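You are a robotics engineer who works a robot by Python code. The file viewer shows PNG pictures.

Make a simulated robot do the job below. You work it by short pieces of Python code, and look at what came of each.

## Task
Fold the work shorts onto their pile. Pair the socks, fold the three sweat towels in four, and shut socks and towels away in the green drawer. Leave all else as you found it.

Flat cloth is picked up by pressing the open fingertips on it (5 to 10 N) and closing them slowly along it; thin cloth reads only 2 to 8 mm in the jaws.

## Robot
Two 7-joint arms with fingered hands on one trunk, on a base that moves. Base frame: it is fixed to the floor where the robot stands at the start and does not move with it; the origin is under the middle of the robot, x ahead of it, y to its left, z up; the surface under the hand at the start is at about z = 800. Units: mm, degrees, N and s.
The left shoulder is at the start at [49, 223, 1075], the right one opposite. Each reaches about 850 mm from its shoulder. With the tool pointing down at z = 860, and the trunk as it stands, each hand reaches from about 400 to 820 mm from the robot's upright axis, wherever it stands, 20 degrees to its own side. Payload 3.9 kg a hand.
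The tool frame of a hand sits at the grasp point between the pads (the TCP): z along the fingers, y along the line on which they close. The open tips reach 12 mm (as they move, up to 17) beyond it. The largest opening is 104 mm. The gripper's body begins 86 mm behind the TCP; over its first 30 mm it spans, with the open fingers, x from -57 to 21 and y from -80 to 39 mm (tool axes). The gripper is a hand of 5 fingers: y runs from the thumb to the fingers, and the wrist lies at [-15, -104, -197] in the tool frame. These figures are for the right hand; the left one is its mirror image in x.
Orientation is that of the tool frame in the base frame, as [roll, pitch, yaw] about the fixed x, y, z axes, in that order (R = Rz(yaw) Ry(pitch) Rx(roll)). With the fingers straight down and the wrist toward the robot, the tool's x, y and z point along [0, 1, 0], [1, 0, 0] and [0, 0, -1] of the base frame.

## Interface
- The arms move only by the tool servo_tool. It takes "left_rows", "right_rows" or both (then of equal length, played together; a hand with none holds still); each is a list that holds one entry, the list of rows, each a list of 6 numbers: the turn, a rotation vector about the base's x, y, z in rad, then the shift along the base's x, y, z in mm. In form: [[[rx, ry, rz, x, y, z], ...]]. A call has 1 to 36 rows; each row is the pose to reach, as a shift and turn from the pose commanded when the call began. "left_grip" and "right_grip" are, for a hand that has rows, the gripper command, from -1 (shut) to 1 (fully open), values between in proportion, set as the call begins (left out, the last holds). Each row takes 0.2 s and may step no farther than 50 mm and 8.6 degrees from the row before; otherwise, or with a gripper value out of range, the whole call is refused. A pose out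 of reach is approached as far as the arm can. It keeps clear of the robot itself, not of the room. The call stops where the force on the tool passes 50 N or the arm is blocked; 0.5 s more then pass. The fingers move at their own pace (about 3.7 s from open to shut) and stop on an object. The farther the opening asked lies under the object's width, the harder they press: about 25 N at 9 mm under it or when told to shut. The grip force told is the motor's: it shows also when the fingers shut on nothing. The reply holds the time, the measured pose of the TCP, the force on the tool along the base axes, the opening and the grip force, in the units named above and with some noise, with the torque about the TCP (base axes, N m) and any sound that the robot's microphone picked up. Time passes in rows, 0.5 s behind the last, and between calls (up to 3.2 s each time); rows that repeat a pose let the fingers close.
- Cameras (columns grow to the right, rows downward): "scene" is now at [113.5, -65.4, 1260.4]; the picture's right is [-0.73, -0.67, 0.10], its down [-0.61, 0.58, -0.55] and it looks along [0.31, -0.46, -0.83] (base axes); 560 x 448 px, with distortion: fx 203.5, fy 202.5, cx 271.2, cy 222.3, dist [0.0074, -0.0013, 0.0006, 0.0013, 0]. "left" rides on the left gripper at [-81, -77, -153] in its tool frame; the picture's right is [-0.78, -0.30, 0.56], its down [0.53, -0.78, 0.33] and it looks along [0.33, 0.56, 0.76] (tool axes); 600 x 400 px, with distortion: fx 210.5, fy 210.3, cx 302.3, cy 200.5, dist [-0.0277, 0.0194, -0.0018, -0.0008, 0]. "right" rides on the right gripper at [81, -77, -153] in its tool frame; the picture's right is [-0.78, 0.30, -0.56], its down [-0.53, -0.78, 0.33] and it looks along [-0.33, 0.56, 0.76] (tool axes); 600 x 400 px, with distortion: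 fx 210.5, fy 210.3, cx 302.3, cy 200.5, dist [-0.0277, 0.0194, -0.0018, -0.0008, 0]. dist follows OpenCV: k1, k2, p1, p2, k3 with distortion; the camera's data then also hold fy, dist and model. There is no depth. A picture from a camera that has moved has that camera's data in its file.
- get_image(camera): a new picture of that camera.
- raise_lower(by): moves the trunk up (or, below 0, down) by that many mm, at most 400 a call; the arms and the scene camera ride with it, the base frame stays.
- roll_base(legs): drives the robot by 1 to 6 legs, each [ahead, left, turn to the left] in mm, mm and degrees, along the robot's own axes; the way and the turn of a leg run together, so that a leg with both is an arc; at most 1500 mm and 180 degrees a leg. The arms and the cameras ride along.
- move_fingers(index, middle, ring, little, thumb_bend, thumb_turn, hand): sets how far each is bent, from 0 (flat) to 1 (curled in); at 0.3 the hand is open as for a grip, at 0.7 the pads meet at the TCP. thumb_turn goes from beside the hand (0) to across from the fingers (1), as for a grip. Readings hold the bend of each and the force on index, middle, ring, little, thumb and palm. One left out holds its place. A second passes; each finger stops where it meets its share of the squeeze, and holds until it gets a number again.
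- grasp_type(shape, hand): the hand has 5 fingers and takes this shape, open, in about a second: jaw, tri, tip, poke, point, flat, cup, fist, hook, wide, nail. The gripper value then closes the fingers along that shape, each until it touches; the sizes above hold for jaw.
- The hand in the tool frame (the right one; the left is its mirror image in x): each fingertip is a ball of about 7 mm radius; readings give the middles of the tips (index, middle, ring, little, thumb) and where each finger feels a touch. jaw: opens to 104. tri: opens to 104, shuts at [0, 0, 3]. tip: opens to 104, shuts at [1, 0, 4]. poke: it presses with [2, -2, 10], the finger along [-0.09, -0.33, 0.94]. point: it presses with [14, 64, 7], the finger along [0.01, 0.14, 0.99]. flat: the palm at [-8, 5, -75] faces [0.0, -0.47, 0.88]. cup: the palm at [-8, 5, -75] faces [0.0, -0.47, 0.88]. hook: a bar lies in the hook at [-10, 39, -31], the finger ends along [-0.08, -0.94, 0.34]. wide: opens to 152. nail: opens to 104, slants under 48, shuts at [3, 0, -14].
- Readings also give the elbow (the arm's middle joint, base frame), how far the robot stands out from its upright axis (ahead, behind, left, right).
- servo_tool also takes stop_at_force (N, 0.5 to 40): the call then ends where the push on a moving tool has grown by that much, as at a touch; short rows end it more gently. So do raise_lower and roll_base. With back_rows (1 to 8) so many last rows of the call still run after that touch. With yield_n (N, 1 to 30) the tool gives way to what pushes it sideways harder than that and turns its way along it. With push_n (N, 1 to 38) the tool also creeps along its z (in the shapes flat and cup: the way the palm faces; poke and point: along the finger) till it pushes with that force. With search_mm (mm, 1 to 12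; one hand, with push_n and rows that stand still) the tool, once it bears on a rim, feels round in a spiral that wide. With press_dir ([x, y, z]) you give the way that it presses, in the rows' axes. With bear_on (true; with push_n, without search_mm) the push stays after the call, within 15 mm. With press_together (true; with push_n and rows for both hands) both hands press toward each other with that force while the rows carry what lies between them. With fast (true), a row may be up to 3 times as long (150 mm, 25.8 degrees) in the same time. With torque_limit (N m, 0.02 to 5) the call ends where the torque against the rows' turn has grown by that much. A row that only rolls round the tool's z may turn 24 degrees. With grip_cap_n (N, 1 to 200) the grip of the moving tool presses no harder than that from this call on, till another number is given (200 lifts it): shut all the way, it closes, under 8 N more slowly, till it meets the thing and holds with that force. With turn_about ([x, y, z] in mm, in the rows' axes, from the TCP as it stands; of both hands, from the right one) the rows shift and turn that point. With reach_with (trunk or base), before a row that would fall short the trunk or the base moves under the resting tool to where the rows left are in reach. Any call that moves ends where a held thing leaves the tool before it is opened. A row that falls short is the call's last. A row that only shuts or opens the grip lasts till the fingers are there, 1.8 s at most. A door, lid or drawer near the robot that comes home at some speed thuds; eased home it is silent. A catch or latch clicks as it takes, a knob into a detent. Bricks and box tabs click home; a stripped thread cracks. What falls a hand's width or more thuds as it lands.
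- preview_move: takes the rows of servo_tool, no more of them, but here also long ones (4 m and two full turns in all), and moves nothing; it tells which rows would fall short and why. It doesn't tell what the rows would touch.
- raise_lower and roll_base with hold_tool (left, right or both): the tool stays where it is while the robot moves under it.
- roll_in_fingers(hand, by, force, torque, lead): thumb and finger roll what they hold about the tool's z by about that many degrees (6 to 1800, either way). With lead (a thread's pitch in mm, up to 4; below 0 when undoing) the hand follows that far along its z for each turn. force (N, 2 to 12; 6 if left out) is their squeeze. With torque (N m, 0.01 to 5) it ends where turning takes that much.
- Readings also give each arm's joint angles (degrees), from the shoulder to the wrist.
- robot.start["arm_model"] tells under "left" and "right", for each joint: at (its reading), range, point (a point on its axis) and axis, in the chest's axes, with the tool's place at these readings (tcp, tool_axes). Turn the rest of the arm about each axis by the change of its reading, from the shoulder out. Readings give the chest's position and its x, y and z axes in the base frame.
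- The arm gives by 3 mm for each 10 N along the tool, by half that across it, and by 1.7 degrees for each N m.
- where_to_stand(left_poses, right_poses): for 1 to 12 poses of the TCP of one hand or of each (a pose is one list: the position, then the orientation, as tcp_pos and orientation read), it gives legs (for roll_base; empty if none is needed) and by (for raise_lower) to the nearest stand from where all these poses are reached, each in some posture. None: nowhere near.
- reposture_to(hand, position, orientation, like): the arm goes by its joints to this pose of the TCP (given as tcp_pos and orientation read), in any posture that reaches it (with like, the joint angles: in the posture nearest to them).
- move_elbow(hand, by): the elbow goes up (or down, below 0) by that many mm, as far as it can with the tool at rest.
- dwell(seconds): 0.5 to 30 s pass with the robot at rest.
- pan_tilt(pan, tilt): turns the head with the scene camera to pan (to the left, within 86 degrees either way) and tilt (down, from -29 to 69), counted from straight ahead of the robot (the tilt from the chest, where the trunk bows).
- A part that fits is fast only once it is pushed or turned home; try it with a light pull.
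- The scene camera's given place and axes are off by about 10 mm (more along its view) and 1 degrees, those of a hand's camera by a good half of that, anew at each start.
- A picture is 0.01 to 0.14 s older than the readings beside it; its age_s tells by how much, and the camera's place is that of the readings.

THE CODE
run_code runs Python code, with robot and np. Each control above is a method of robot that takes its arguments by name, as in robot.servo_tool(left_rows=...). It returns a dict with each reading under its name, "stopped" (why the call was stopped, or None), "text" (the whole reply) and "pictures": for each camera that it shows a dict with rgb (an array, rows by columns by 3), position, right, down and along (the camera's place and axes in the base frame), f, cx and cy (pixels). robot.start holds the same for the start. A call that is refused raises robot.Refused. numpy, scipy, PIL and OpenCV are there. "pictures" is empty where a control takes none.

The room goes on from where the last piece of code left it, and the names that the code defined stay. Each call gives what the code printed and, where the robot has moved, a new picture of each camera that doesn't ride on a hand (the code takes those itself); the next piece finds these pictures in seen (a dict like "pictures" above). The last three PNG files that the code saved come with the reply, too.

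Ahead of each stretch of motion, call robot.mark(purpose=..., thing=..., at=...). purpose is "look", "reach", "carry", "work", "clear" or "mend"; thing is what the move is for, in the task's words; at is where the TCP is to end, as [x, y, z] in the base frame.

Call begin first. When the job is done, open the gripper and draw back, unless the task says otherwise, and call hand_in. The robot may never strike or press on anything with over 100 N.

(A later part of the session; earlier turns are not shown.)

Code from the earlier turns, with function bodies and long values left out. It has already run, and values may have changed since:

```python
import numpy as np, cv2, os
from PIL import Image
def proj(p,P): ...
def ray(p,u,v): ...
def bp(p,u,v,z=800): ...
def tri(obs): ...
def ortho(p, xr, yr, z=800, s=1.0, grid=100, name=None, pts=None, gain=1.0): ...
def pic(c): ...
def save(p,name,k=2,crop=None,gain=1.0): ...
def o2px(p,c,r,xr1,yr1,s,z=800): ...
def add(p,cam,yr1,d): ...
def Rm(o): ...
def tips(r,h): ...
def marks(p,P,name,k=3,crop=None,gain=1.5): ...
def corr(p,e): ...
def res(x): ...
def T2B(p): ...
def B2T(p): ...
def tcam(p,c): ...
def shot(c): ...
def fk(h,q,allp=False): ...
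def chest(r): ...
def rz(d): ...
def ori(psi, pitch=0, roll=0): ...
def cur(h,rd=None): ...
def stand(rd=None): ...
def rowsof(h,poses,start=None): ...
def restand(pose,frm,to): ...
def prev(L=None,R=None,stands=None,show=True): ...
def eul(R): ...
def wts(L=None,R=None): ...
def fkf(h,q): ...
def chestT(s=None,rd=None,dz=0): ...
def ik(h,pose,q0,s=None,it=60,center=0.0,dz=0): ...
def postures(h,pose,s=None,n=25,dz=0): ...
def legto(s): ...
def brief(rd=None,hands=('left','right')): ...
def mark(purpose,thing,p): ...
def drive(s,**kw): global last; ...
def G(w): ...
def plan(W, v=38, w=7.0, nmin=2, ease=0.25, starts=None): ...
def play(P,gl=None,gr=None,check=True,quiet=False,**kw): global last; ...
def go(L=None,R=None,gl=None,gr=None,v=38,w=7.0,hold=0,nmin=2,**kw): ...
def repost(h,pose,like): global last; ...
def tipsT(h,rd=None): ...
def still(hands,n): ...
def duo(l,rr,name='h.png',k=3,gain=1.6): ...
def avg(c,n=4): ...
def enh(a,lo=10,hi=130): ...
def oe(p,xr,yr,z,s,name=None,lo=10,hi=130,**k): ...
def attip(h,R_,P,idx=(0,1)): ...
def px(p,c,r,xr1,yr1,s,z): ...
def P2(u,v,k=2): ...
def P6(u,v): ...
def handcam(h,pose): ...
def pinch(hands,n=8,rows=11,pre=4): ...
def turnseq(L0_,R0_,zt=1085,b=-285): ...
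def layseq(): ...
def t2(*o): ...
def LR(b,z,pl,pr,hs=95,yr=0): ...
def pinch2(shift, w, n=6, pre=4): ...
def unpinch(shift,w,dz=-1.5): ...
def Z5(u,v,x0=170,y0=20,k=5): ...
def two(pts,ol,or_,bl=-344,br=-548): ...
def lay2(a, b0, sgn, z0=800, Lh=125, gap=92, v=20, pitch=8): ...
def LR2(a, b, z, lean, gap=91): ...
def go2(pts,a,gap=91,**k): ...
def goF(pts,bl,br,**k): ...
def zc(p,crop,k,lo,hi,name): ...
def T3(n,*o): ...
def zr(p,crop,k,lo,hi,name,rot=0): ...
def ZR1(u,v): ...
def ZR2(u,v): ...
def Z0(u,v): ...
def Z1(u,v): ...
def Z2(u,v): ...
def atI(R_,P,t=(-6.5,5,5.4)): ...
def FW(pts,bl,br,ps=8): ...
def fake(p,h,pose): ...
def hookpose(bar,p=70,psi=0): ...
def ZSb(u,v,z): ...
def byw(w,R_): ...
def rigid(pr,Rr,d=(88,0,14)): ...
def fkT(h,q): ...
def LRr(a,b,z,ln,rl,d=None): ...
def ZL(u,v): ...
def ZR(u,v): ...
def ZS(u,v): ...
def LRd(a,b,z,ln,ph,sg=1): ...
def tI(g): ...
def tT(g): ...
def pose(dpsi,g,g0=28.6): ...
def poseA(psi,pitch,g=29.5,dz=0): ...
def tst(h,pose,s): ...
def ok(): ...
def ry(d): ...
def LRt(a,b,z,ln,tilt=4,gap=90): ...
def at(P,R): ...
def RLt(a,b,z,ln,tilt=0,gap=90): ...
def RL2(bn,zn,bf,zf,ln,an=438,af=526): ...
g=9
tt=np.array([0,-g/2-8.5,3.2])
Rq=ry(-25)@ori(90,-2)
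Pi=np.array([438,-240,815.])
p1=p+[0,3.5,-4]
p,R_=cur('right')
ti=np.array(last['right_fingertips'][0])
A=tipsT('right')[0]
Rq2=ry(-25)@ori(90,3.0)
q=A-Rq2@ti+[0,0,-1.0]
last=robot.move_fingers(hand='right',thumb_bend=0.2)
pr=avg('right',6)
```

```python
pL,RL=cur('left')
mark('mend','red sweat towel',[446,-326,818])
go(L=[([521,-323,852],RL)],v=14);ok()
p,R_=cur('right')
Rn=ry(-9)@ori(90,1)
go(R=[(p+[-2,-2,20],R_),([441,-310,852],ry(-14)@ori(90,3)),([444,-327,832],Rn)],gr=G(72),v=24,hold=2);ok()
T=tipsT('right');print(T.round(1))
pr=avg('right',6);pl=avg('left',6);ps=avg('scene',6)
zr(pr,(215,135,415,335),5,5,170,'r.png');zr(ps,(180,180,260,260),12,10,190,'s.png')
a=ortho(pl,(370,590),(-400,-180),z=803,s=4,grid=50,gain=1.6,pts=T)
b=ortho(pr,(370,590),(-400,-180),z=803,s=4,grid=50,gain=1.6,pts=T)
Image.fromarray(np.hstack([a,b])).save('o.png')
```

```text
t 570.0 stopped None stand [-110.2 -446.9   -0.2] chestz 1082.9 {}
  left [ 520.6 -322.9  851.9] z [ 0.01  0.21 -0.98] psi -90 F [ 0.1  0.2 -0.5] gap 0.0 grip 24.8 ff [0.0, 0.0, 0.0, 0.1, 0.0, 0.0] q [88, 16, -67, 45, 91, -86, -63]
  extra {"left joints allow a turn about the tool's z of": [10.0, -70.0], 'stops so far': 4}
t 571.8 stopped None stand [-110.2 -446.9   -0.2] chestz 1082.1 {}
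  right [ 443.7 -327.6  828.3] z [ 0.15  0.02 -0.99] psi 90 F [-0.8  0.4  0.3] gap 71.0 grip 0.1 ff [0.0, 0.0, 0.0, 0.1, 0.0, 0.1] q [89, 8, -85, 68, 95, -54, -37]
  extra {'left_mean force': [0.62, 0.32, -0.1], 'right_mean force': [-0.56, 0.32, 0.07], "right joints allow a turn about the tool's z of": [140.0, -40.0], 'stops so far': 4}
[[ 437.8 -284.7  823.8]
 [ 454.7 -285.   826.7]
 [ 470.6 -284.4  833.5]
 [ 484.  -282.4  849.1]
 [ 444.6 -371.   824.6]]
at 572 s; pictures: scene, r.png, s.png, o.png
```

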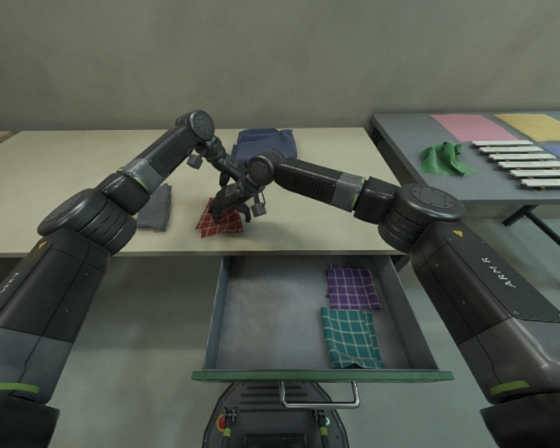

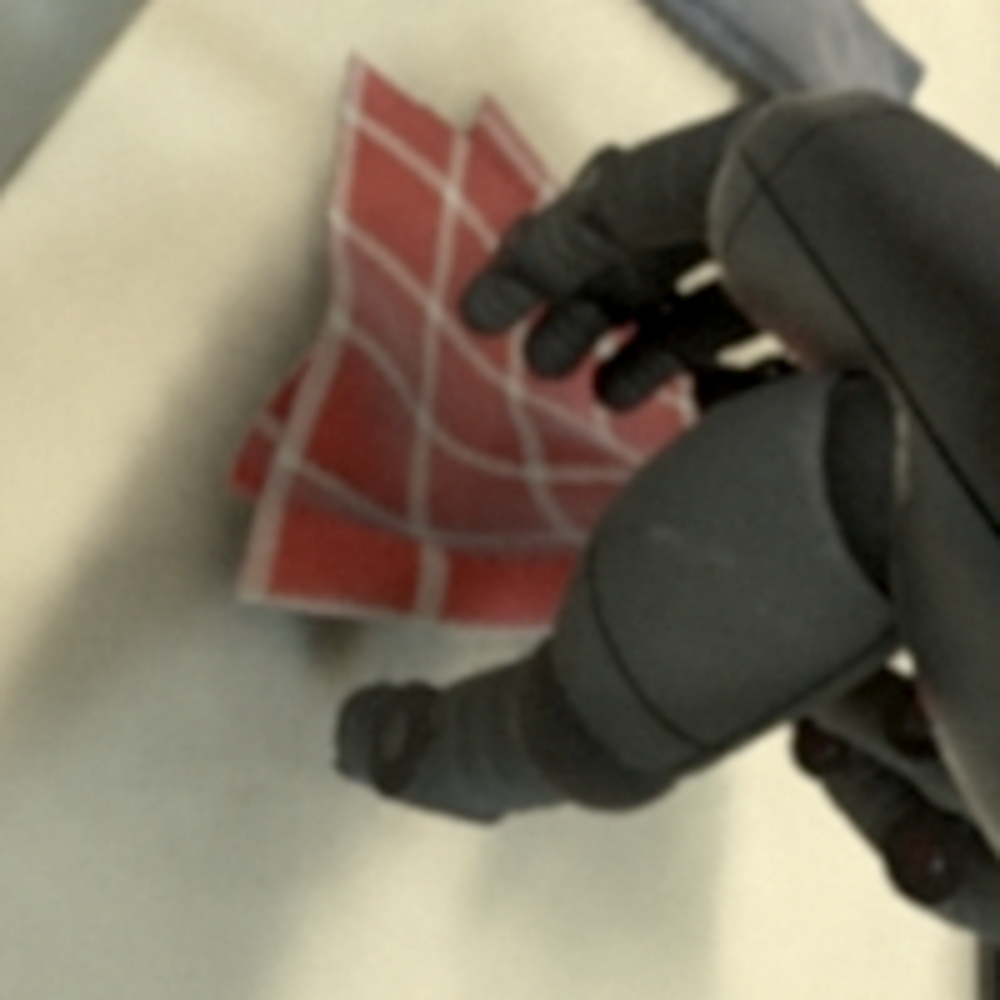

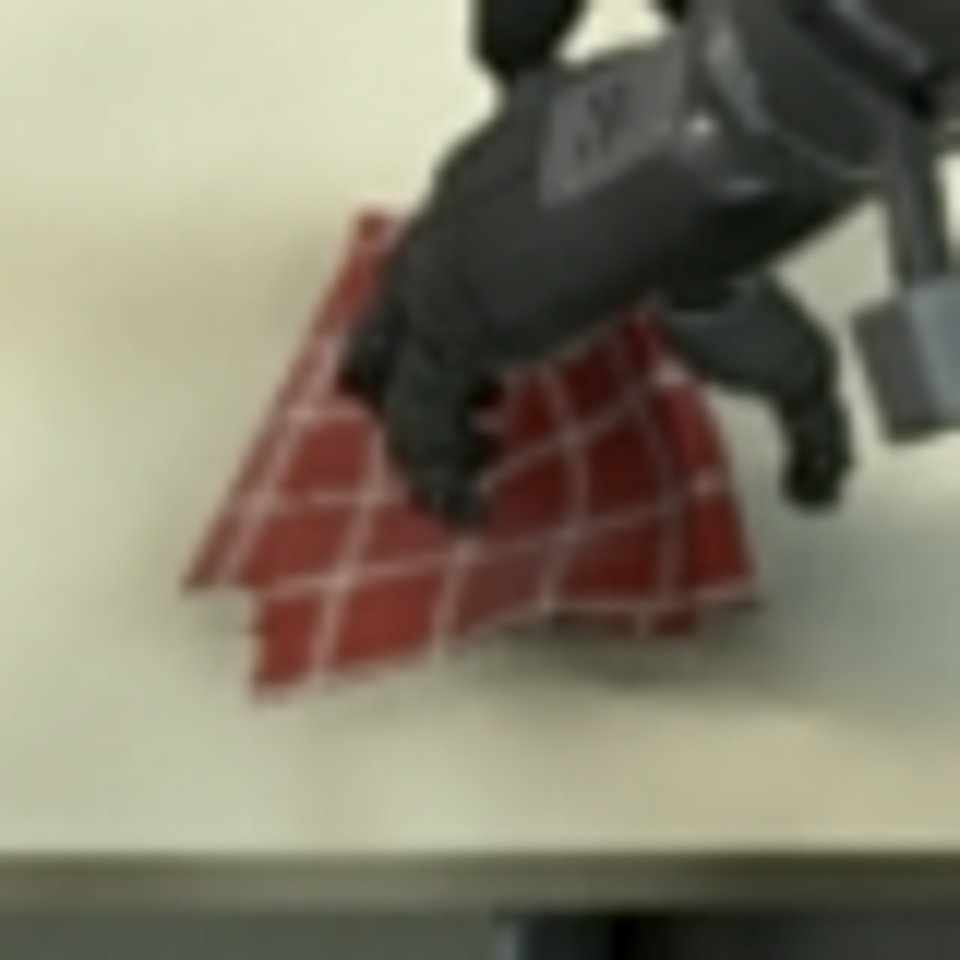

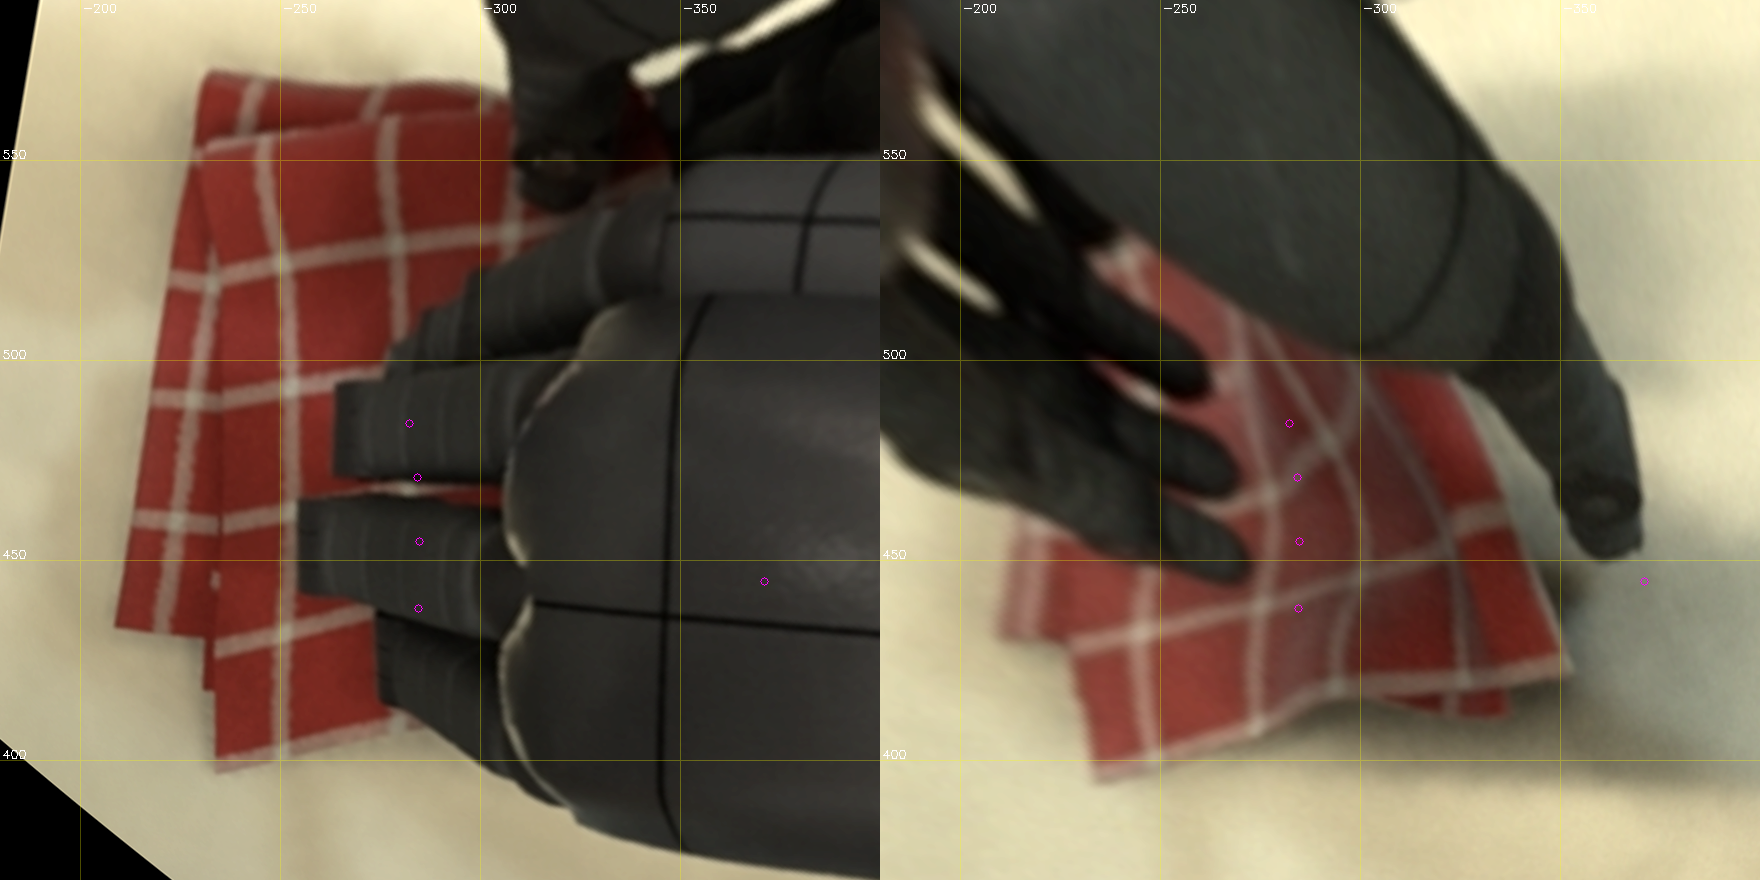

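```python
Rn=ry(-7)@ori(90,2.5)
p=np.array([444,-342,818.])
go(R=[([444,-338,829],Rn),(p,Rn)],gr=G(52),v=8,hold=1);ok()
play(still(['right'],6),push_n=7,check=False);ok()
print(tipsT('right').round(1))
pr=avg('right',4);zr(pr,(215,135,415,335),5,5,170,'r0.png')
pinch2({'right':25},52,n=7,pre=1);ok()
print(tipsT('right').round(1))
pr=avg('right',6);ps=avg('scene',6)
zr(pr,(215,135,415,335),5,5,170,'r.png');zr(ps,(180,180,260,260),12,10,190,'s.png')
```

```text
t 573.0 stopped None stand [-110.2 -446.9   -0.2] chestz 1082.1 {}
  right [ 444.  -341.9  817.4] z [ 0.12  0.04 -0.99] psi 90 F [-0.5 -0.   0.5] gap 48.2 grip 0.1 ff [0.0, 0.1, 0.0, 0.0, 0.1, 0.0] q [87, 10, -84, 69, 96, -54, -39]
  extra {"right joints allow a turn about the tool's z of": [150.0, -50.0], 'stops so far': 4}
t 574.4 stopped None stand [-110.2 -446.9   -0.2] chestz 1082.1 {}
  right [ 444.6 -341.2  813.5] z [ 0.12  0.05 -0.99] psi 90 F [-1.3 -0.2  6.3] gap 51.8 grip 0.1 ff [0.0, 0.0, 0.0, 0.1, 0.0, 0.1] q [86, 10, -84, 68, 96, -53, -40]
  extra {'left_mean force': [0.62, 0.28, -0.39], 'right_mean force': [-1.2, 0.33, 4.38], "right joints allow a turn about the tool's z of": [160.0, -50.0], 'stops so far': 4}
[[ 439.5 -308.7  810.8]
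 [ 455.6 -308.3  812.5]
 [ 472.2 -308.7  818.9]
 [ 485.8 -305.8  832.1]
 [ 444.9 -375.8  810.4]]
t 577.7 stopped None stand [-110.2 -446.9   -0.2] chestz 1082.1 {}
  right [ 444.7 -316.1  815.5] z [ 0.12  0.04 -0.99] psi 90 F [-1.   0.4  6.1] gap 0.0 grip 25.3 ff [0.0, 0.0, 0.0, 0.0, 0.1, 0.0] q [86, 5, -84, 65, 95, -53, -39]
  extra {'left_mean force': [0.26, -0.13, -0.53], 'right_mean force': [-0.6, 1.03, 6.87], "right joints allow a turn about the tool's z of": [140.0, -40.0], 'stops so far': 4}
[[ 441.5 -310.   811.7]
 [ 455.5 -310.5  811.4]
 [ 472.4 -314.9  817.6]
 [ 486.  -314.3  833. ]
 [ 445.1 -325.1  810.7]]
at 578 s; pictures: scene, r0.png, r.png, s.png
```

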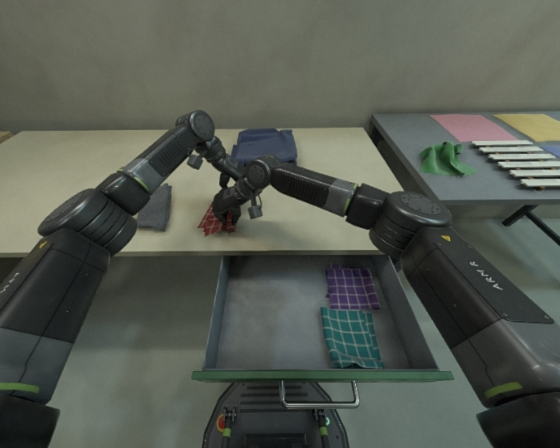

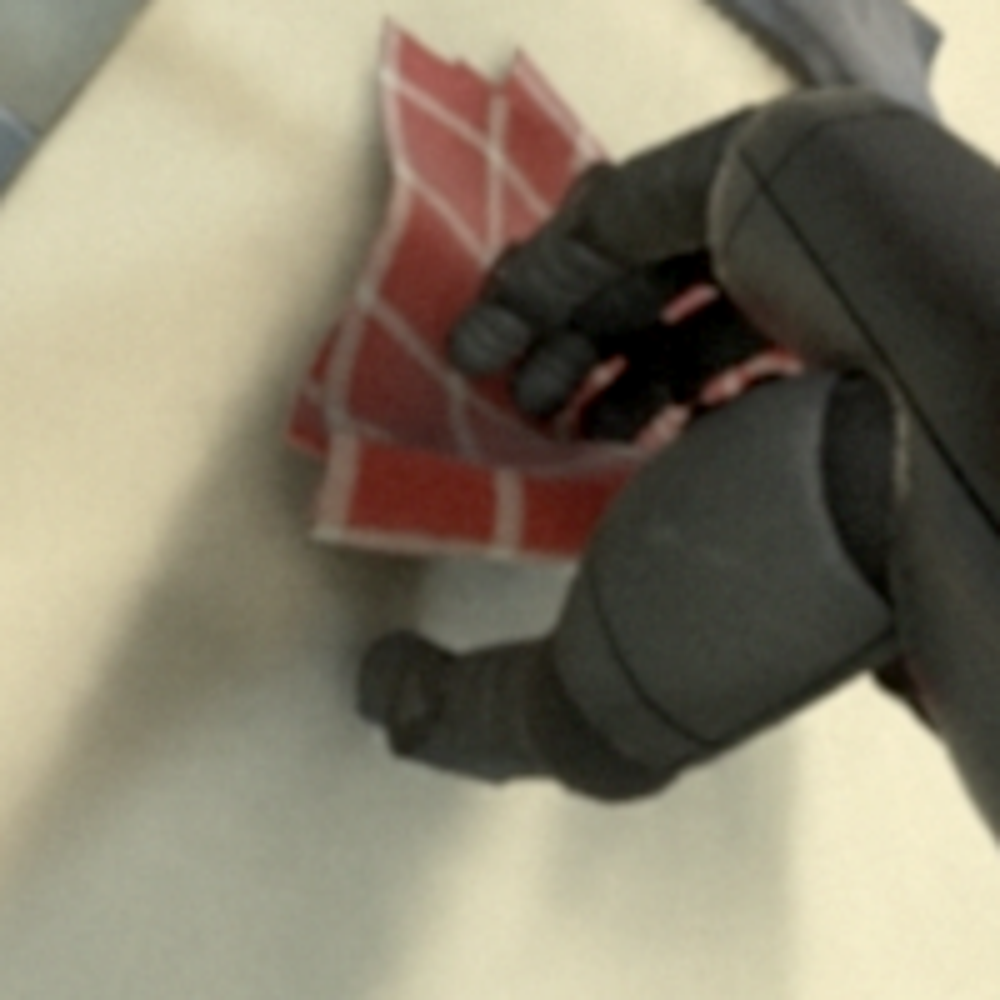

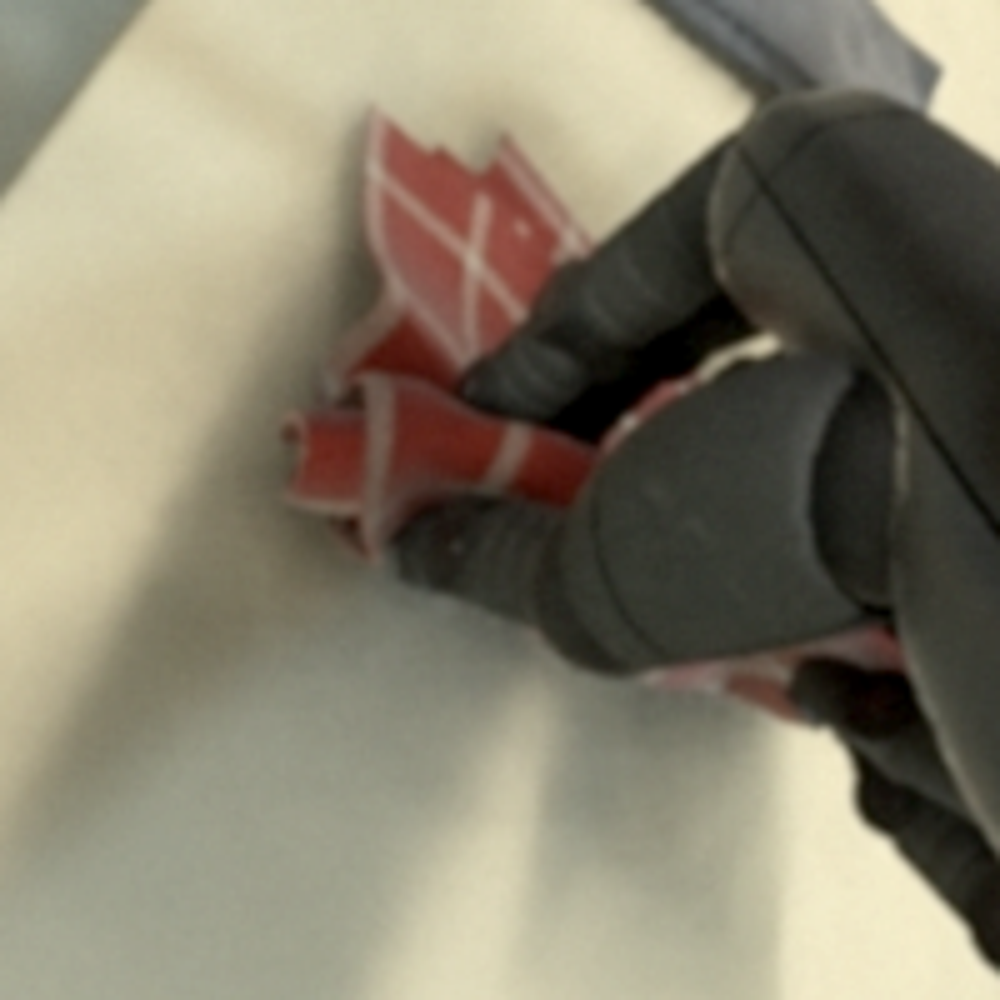

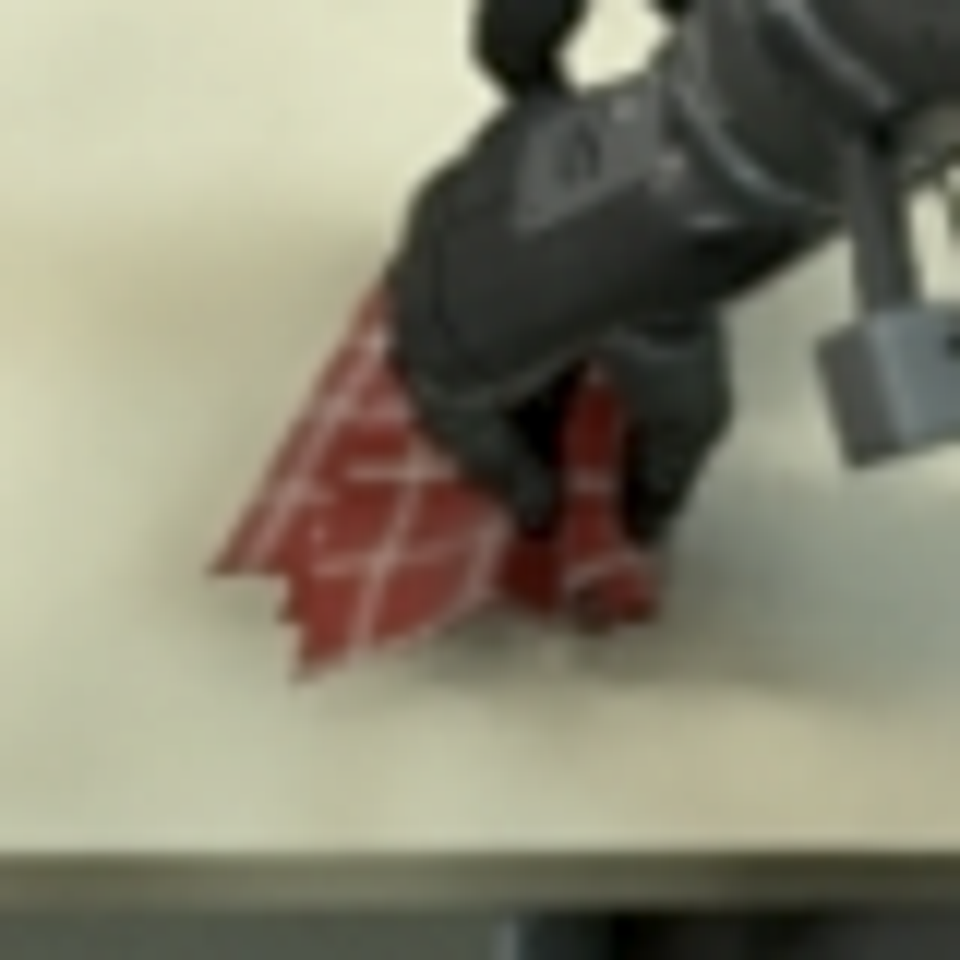

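```python
def RL3(a,b,z,ln,tilt=0,da=84,db=-10,rel=-6):
    return ([a+da,b+db,z],ry(tilt)@ori(-90,-ln)),([a,b,z],ry(tilt+rel)@ori(90,ln))
mark('carry','red sweat towel',[130,-505,686])
pL,RL=cur('left')
S=[(([522,-322,858],ori(-90,-10)),([441,-312,846],ry(-7)@ori(90,5))),RL3(439,-300,885,9),RL3(432,-285,925,10)]
go(L=[s[0] for s in S],R=[s[1] for s in S],v=18);ok()
ps=avg('scene',6);pl=avg('left',6);pr=avg('right',6)
save(pl,'l.png',2,gain=1.3);save(pr,'r.png',2,gain=1.3);zr(ps,(170,165,260,255),10,10,190,'s.png')
```

```text
t 580.0 stopped None stand [-110.2 -446.9   -0.2] chestz 1083.0 {}
  left [ 516.3 -294.1  925.2] z [-0.01  0.17 -0.98] psi -90 F [-0.4  0.2  0. ] gap 0.0 grip 25.4 ff [0.0, 0.0, 0.0, 0.1, 0.0, 0.1] q [94, 19, -63, 46, 94, -94, -63]
  right [ 432.1 -285.   921.1] z [ 0.1   0.17 -0.98] psi 91 F [ 0.3  0.4 -0.5] gap 0.0 grip 24.5 ff [0.1, 0.0, 0.0, 0.1, 0.0, 0.0] q [93, 5, -77, 67, 100, -57, -36]
  extra {"left joints allow a turn about the tool's z of": [10.0, -90.0], "right joints allow a turn about the tool's z of": [150.0, -40.0], 'stops so far': 4}
at 580 s; pictures: scene, l.png, r.png, s.png
```

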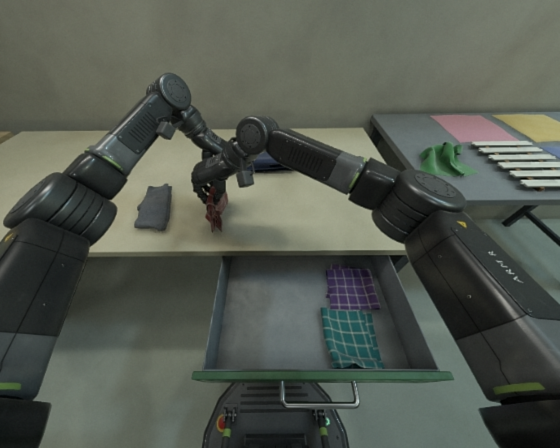

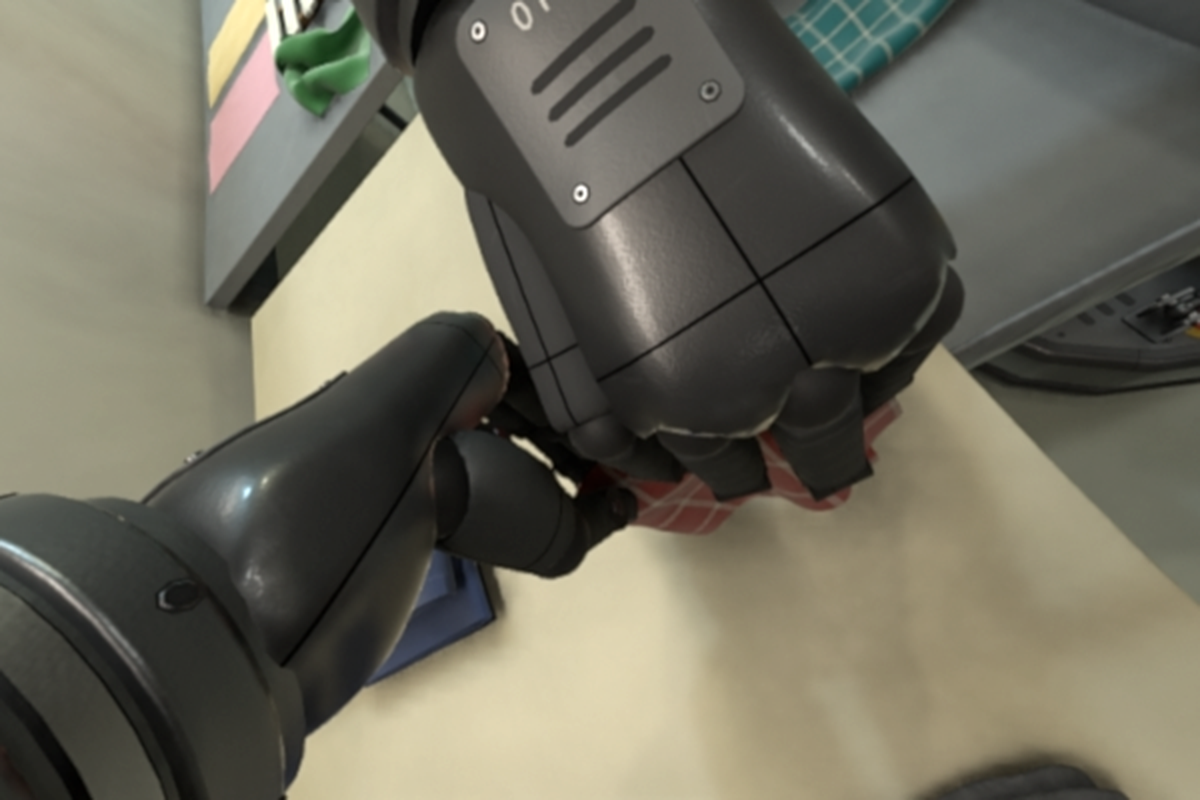

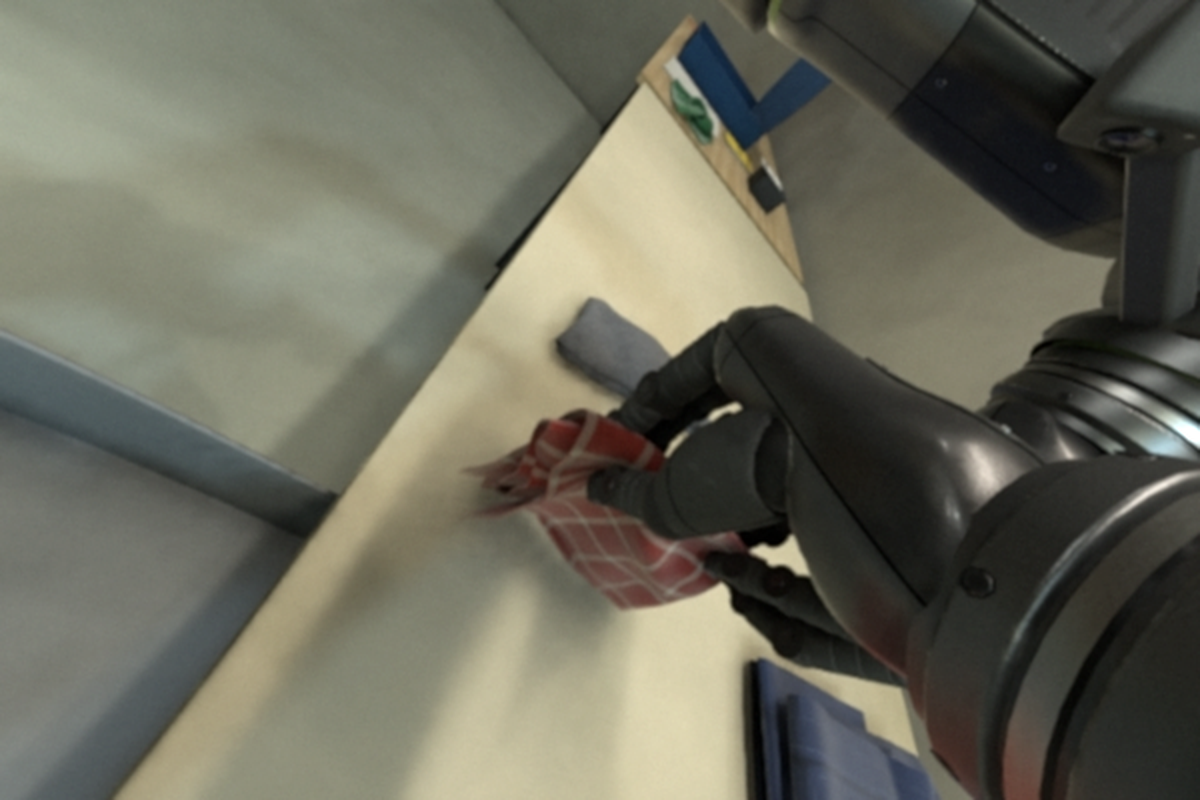

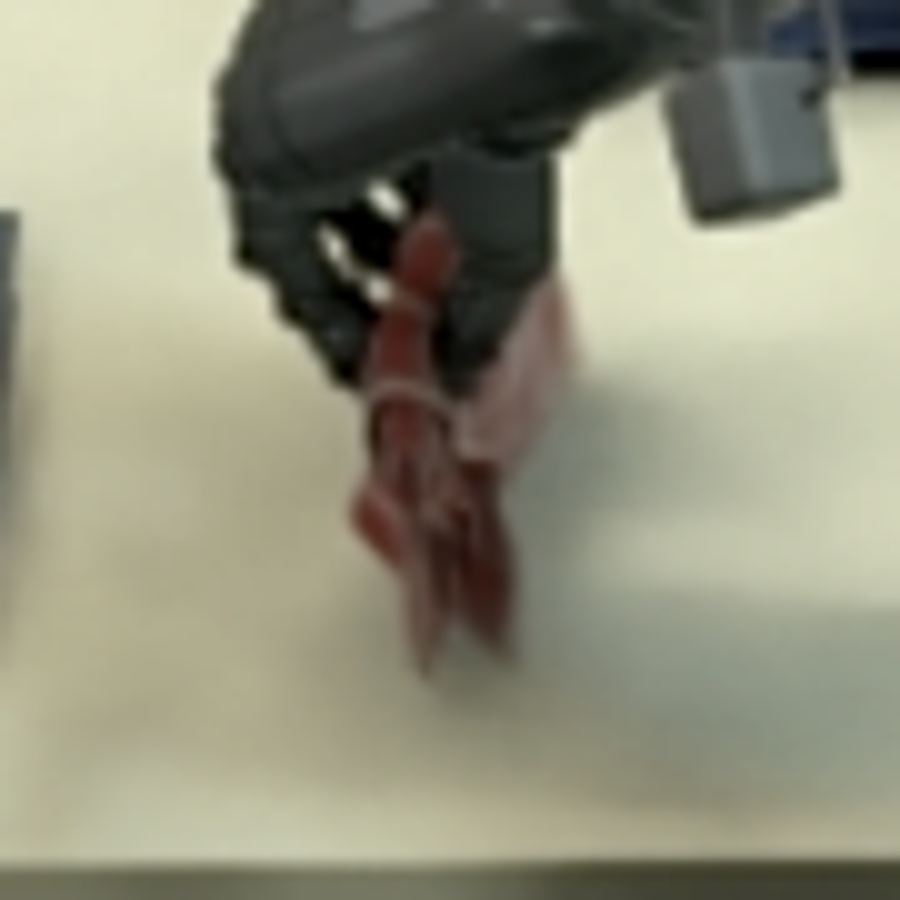

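```python
S=[RL3(405,-290,950,11),RL3(275,-335,945,13),RL3(152,-364,880,17,3),RL3(136,-368,790,20,5)]
lay=[(135,-378,770,21),(134,-415,753,22),(133,-450,732,23),(133,-482,708,24),(133,-505,688,24)]
Sx=S+[RL3(*x,5) for x in lay]
prev(L=[s[0] for s in Sx],R=[s[1] for s in Sx])
go(L=[s[0] for s in S],R=[s[1] for s in S],v=28);ok()
ps=avg('scene',6);pl=avg('left',6);pr=avg('right',6)
save(pl,'l.png',2,gain=1.7);save(pr,'r.png',2,gain=1.7);zr(ps,(190,280,300,390),8,10,190,'s.png')
print(B2T(last['left_elbow']).round(),B2T(last['right_elbow']).round())
```

```text
every row is in reach
left fingertips at the last pose, as now bent (base frame): [[104.0, -548.0, 684.0], [120.0, -551.0, 681.0], [137.0, -554.0, 685.0], [151.0, -564.0, 694.0], [113.0, -536.0, 690.0]]
right fingertips at the last pose, as now bent (base frame): [[23.0, -513.0, 686.0], [41.0, -516.0, 686.0], [57.0, -526.0, 688.0], [70.0, -533.0, 701.0], [27.0, -528.0, 681.0]]
t 586.0 stopped None stand [-110.2 -446.9   -0.2] chestz 1082.0 {}
  left [ 220.2 -378.9  790.1] z [-0.08  0.35 -0.93] psi -92 F [-0.   0.2  0.1] gap 0.0 grip 24.6 ff [0.0, 0.0, 0.1, 0.1, 0.0, 0.0] q [74, 34, -77, 121, 79, -83, -6]
  right [ 136.4 -368.1  790.4] z [ 0.02  0.34 -0.94] psi 91 F [-0.3 -0.2  0.1] gap 0.0 grip 25.1 ff [0.1, 0.1, 0.1, 0.0, 0.1, 0.1] q [68, 34, -94, 134, 43, -37, 17]
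  extra {"left joints allow a turn about the tool's z of": [170.0, -90.0], "right joints allow a turn about the tool's z of": [90.0, -20.0], 'stops so far': 4}
[197. -55. 967.] [ 183. -835.  937.]
at 586 s; pictures: scene, l.png, r.png, s.png
```

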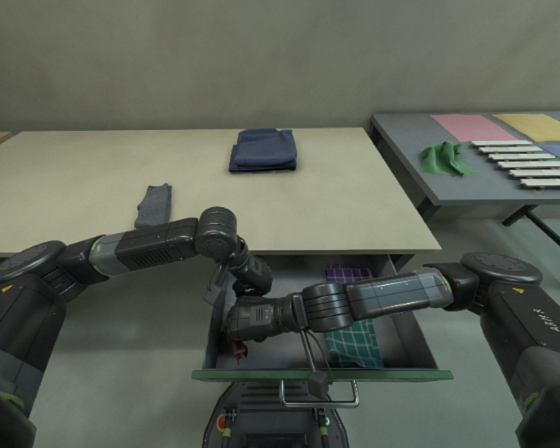

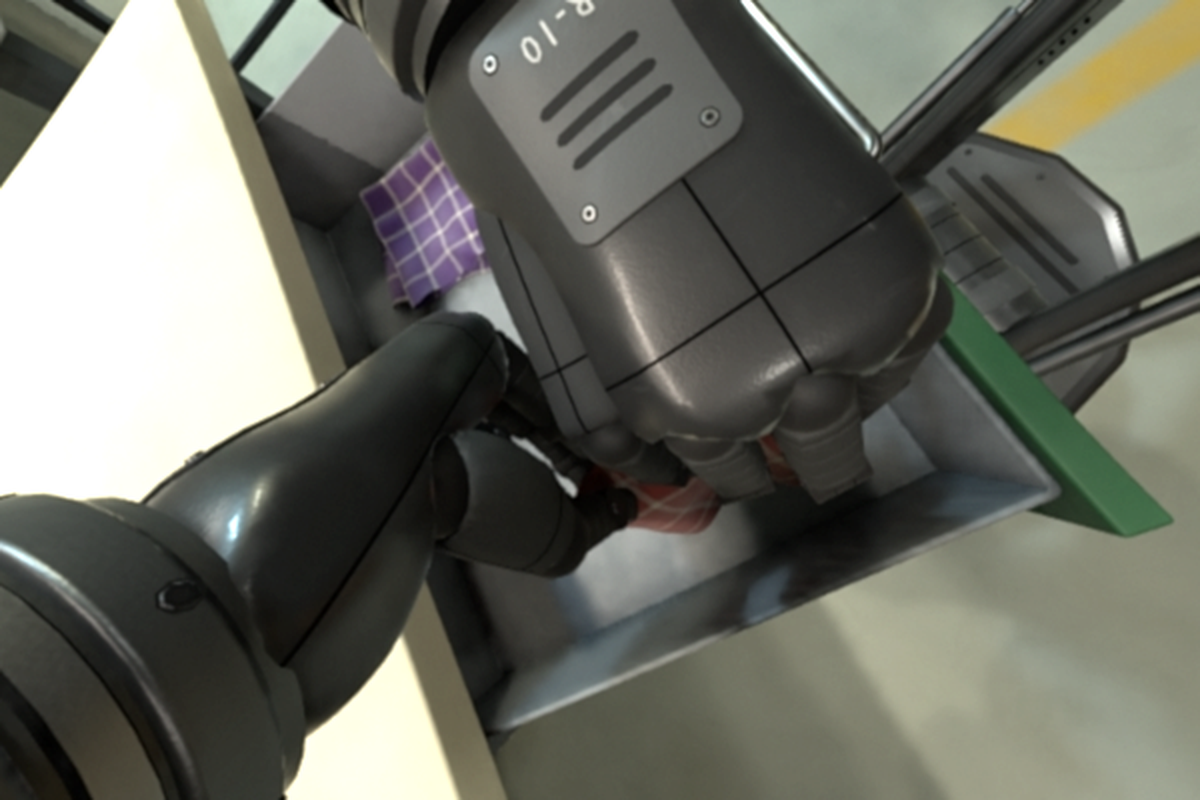

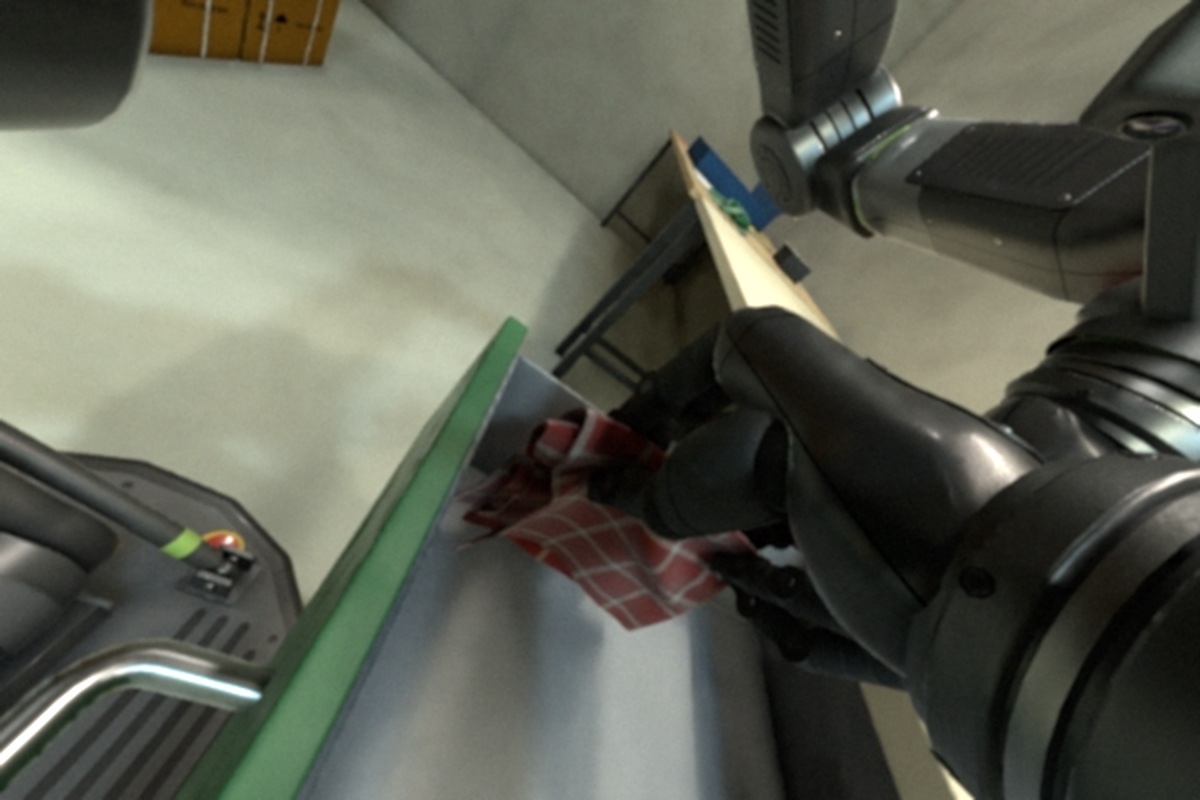

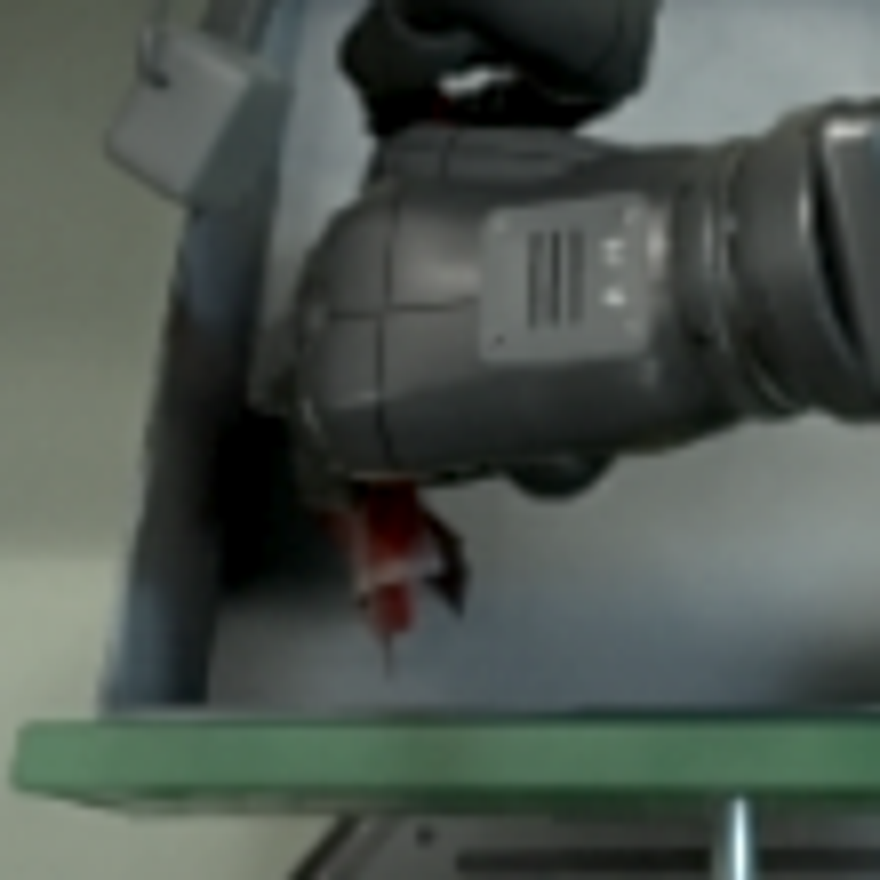

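```python
T3('bottom near',(pr,457/2,548/2),(ps,190+462/8,280+612/8))
T3('top near',(pr,455/2,497/2),(ps,190+390/8,280+680/8))
print([bp(pr,315,315,z).round().astype(int).tolist() for z in (670,685,700,715)],pr['position'].round())
print([bp(pr,253,267,z).round().astype(int).tolist() for z in (670,685,700,715)])
```

```text
bottom near [ 107. -384.  708.] [0.3 0.3]
top near [  91. -366.  719.] [1.7 1.7]
[[255, -362, 670], [242, -370, 685], [228, -379, 700], [215, -388, 715]] [  50. -495.  901.]
[[144, -339, 670], [138, -349, 685], [132, -359, 700], [126, -369, 715]]
at 586 s; pictures: none, as the robot has not moved
```

```python
lay=[(136,-360,768,21),(135,-374,748,22),(135,-404,732,23),(135,-442,715,24),(135,-476,699,25),(135,-500,689,25)]
S=[RL3(*x,5) for x in lay]
go(L=[s[0] for s in S],R=[s[1] for s in S],v=22);ok()
ps=avg('scene',6);pl=avg('left',6);pr=avg('right',6)
save(pl,'l.png',2,gain=1.7)
a=ortho(ps,(60,320),(-600,-340),z=660,s=3,grid=50,gain=2)
b=ortho(pl,(60,320),(-600,-340),z=660,s=3,grid=50,gain=2)
Image.fromarray(np.hstack([a,b])).save('o.png')
```

```text
t 589.4 stopped None stand [-110.2 -446.9   -0.2] chestz 1082.5 {}
  left [ 218.4 -509.6  688.8] z [-0.08  0.42 -0.91] psi -92 F [ 0.1 -0.1  0.2] gap 0.0 grip 25.1 ff [0.0, 0.1, 0.0, 0.1, 0.1, 0.0] q [67, 8, -87, 96, 65, -79, -3]
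  right [ 134.1 -500.   689.1] z [ 0.01  0.42 -0.91] psi 90 F [-0.   0.1  0.2] gap 0.0 grip 24.8 ff [0.1, 0.1, 0.0, 0.0, 0.0, 0.0] q [80, 53, -130, 125, 47, 5, -3]
  extra {"left joints allow a turn about the tool's z of": [90.0, -100.0], "right joints allow a turn about the tool's z of": [10.0, -70.0], 'stops so far': 4}
at 589 s; pictures: scene, l.png, o.png
```

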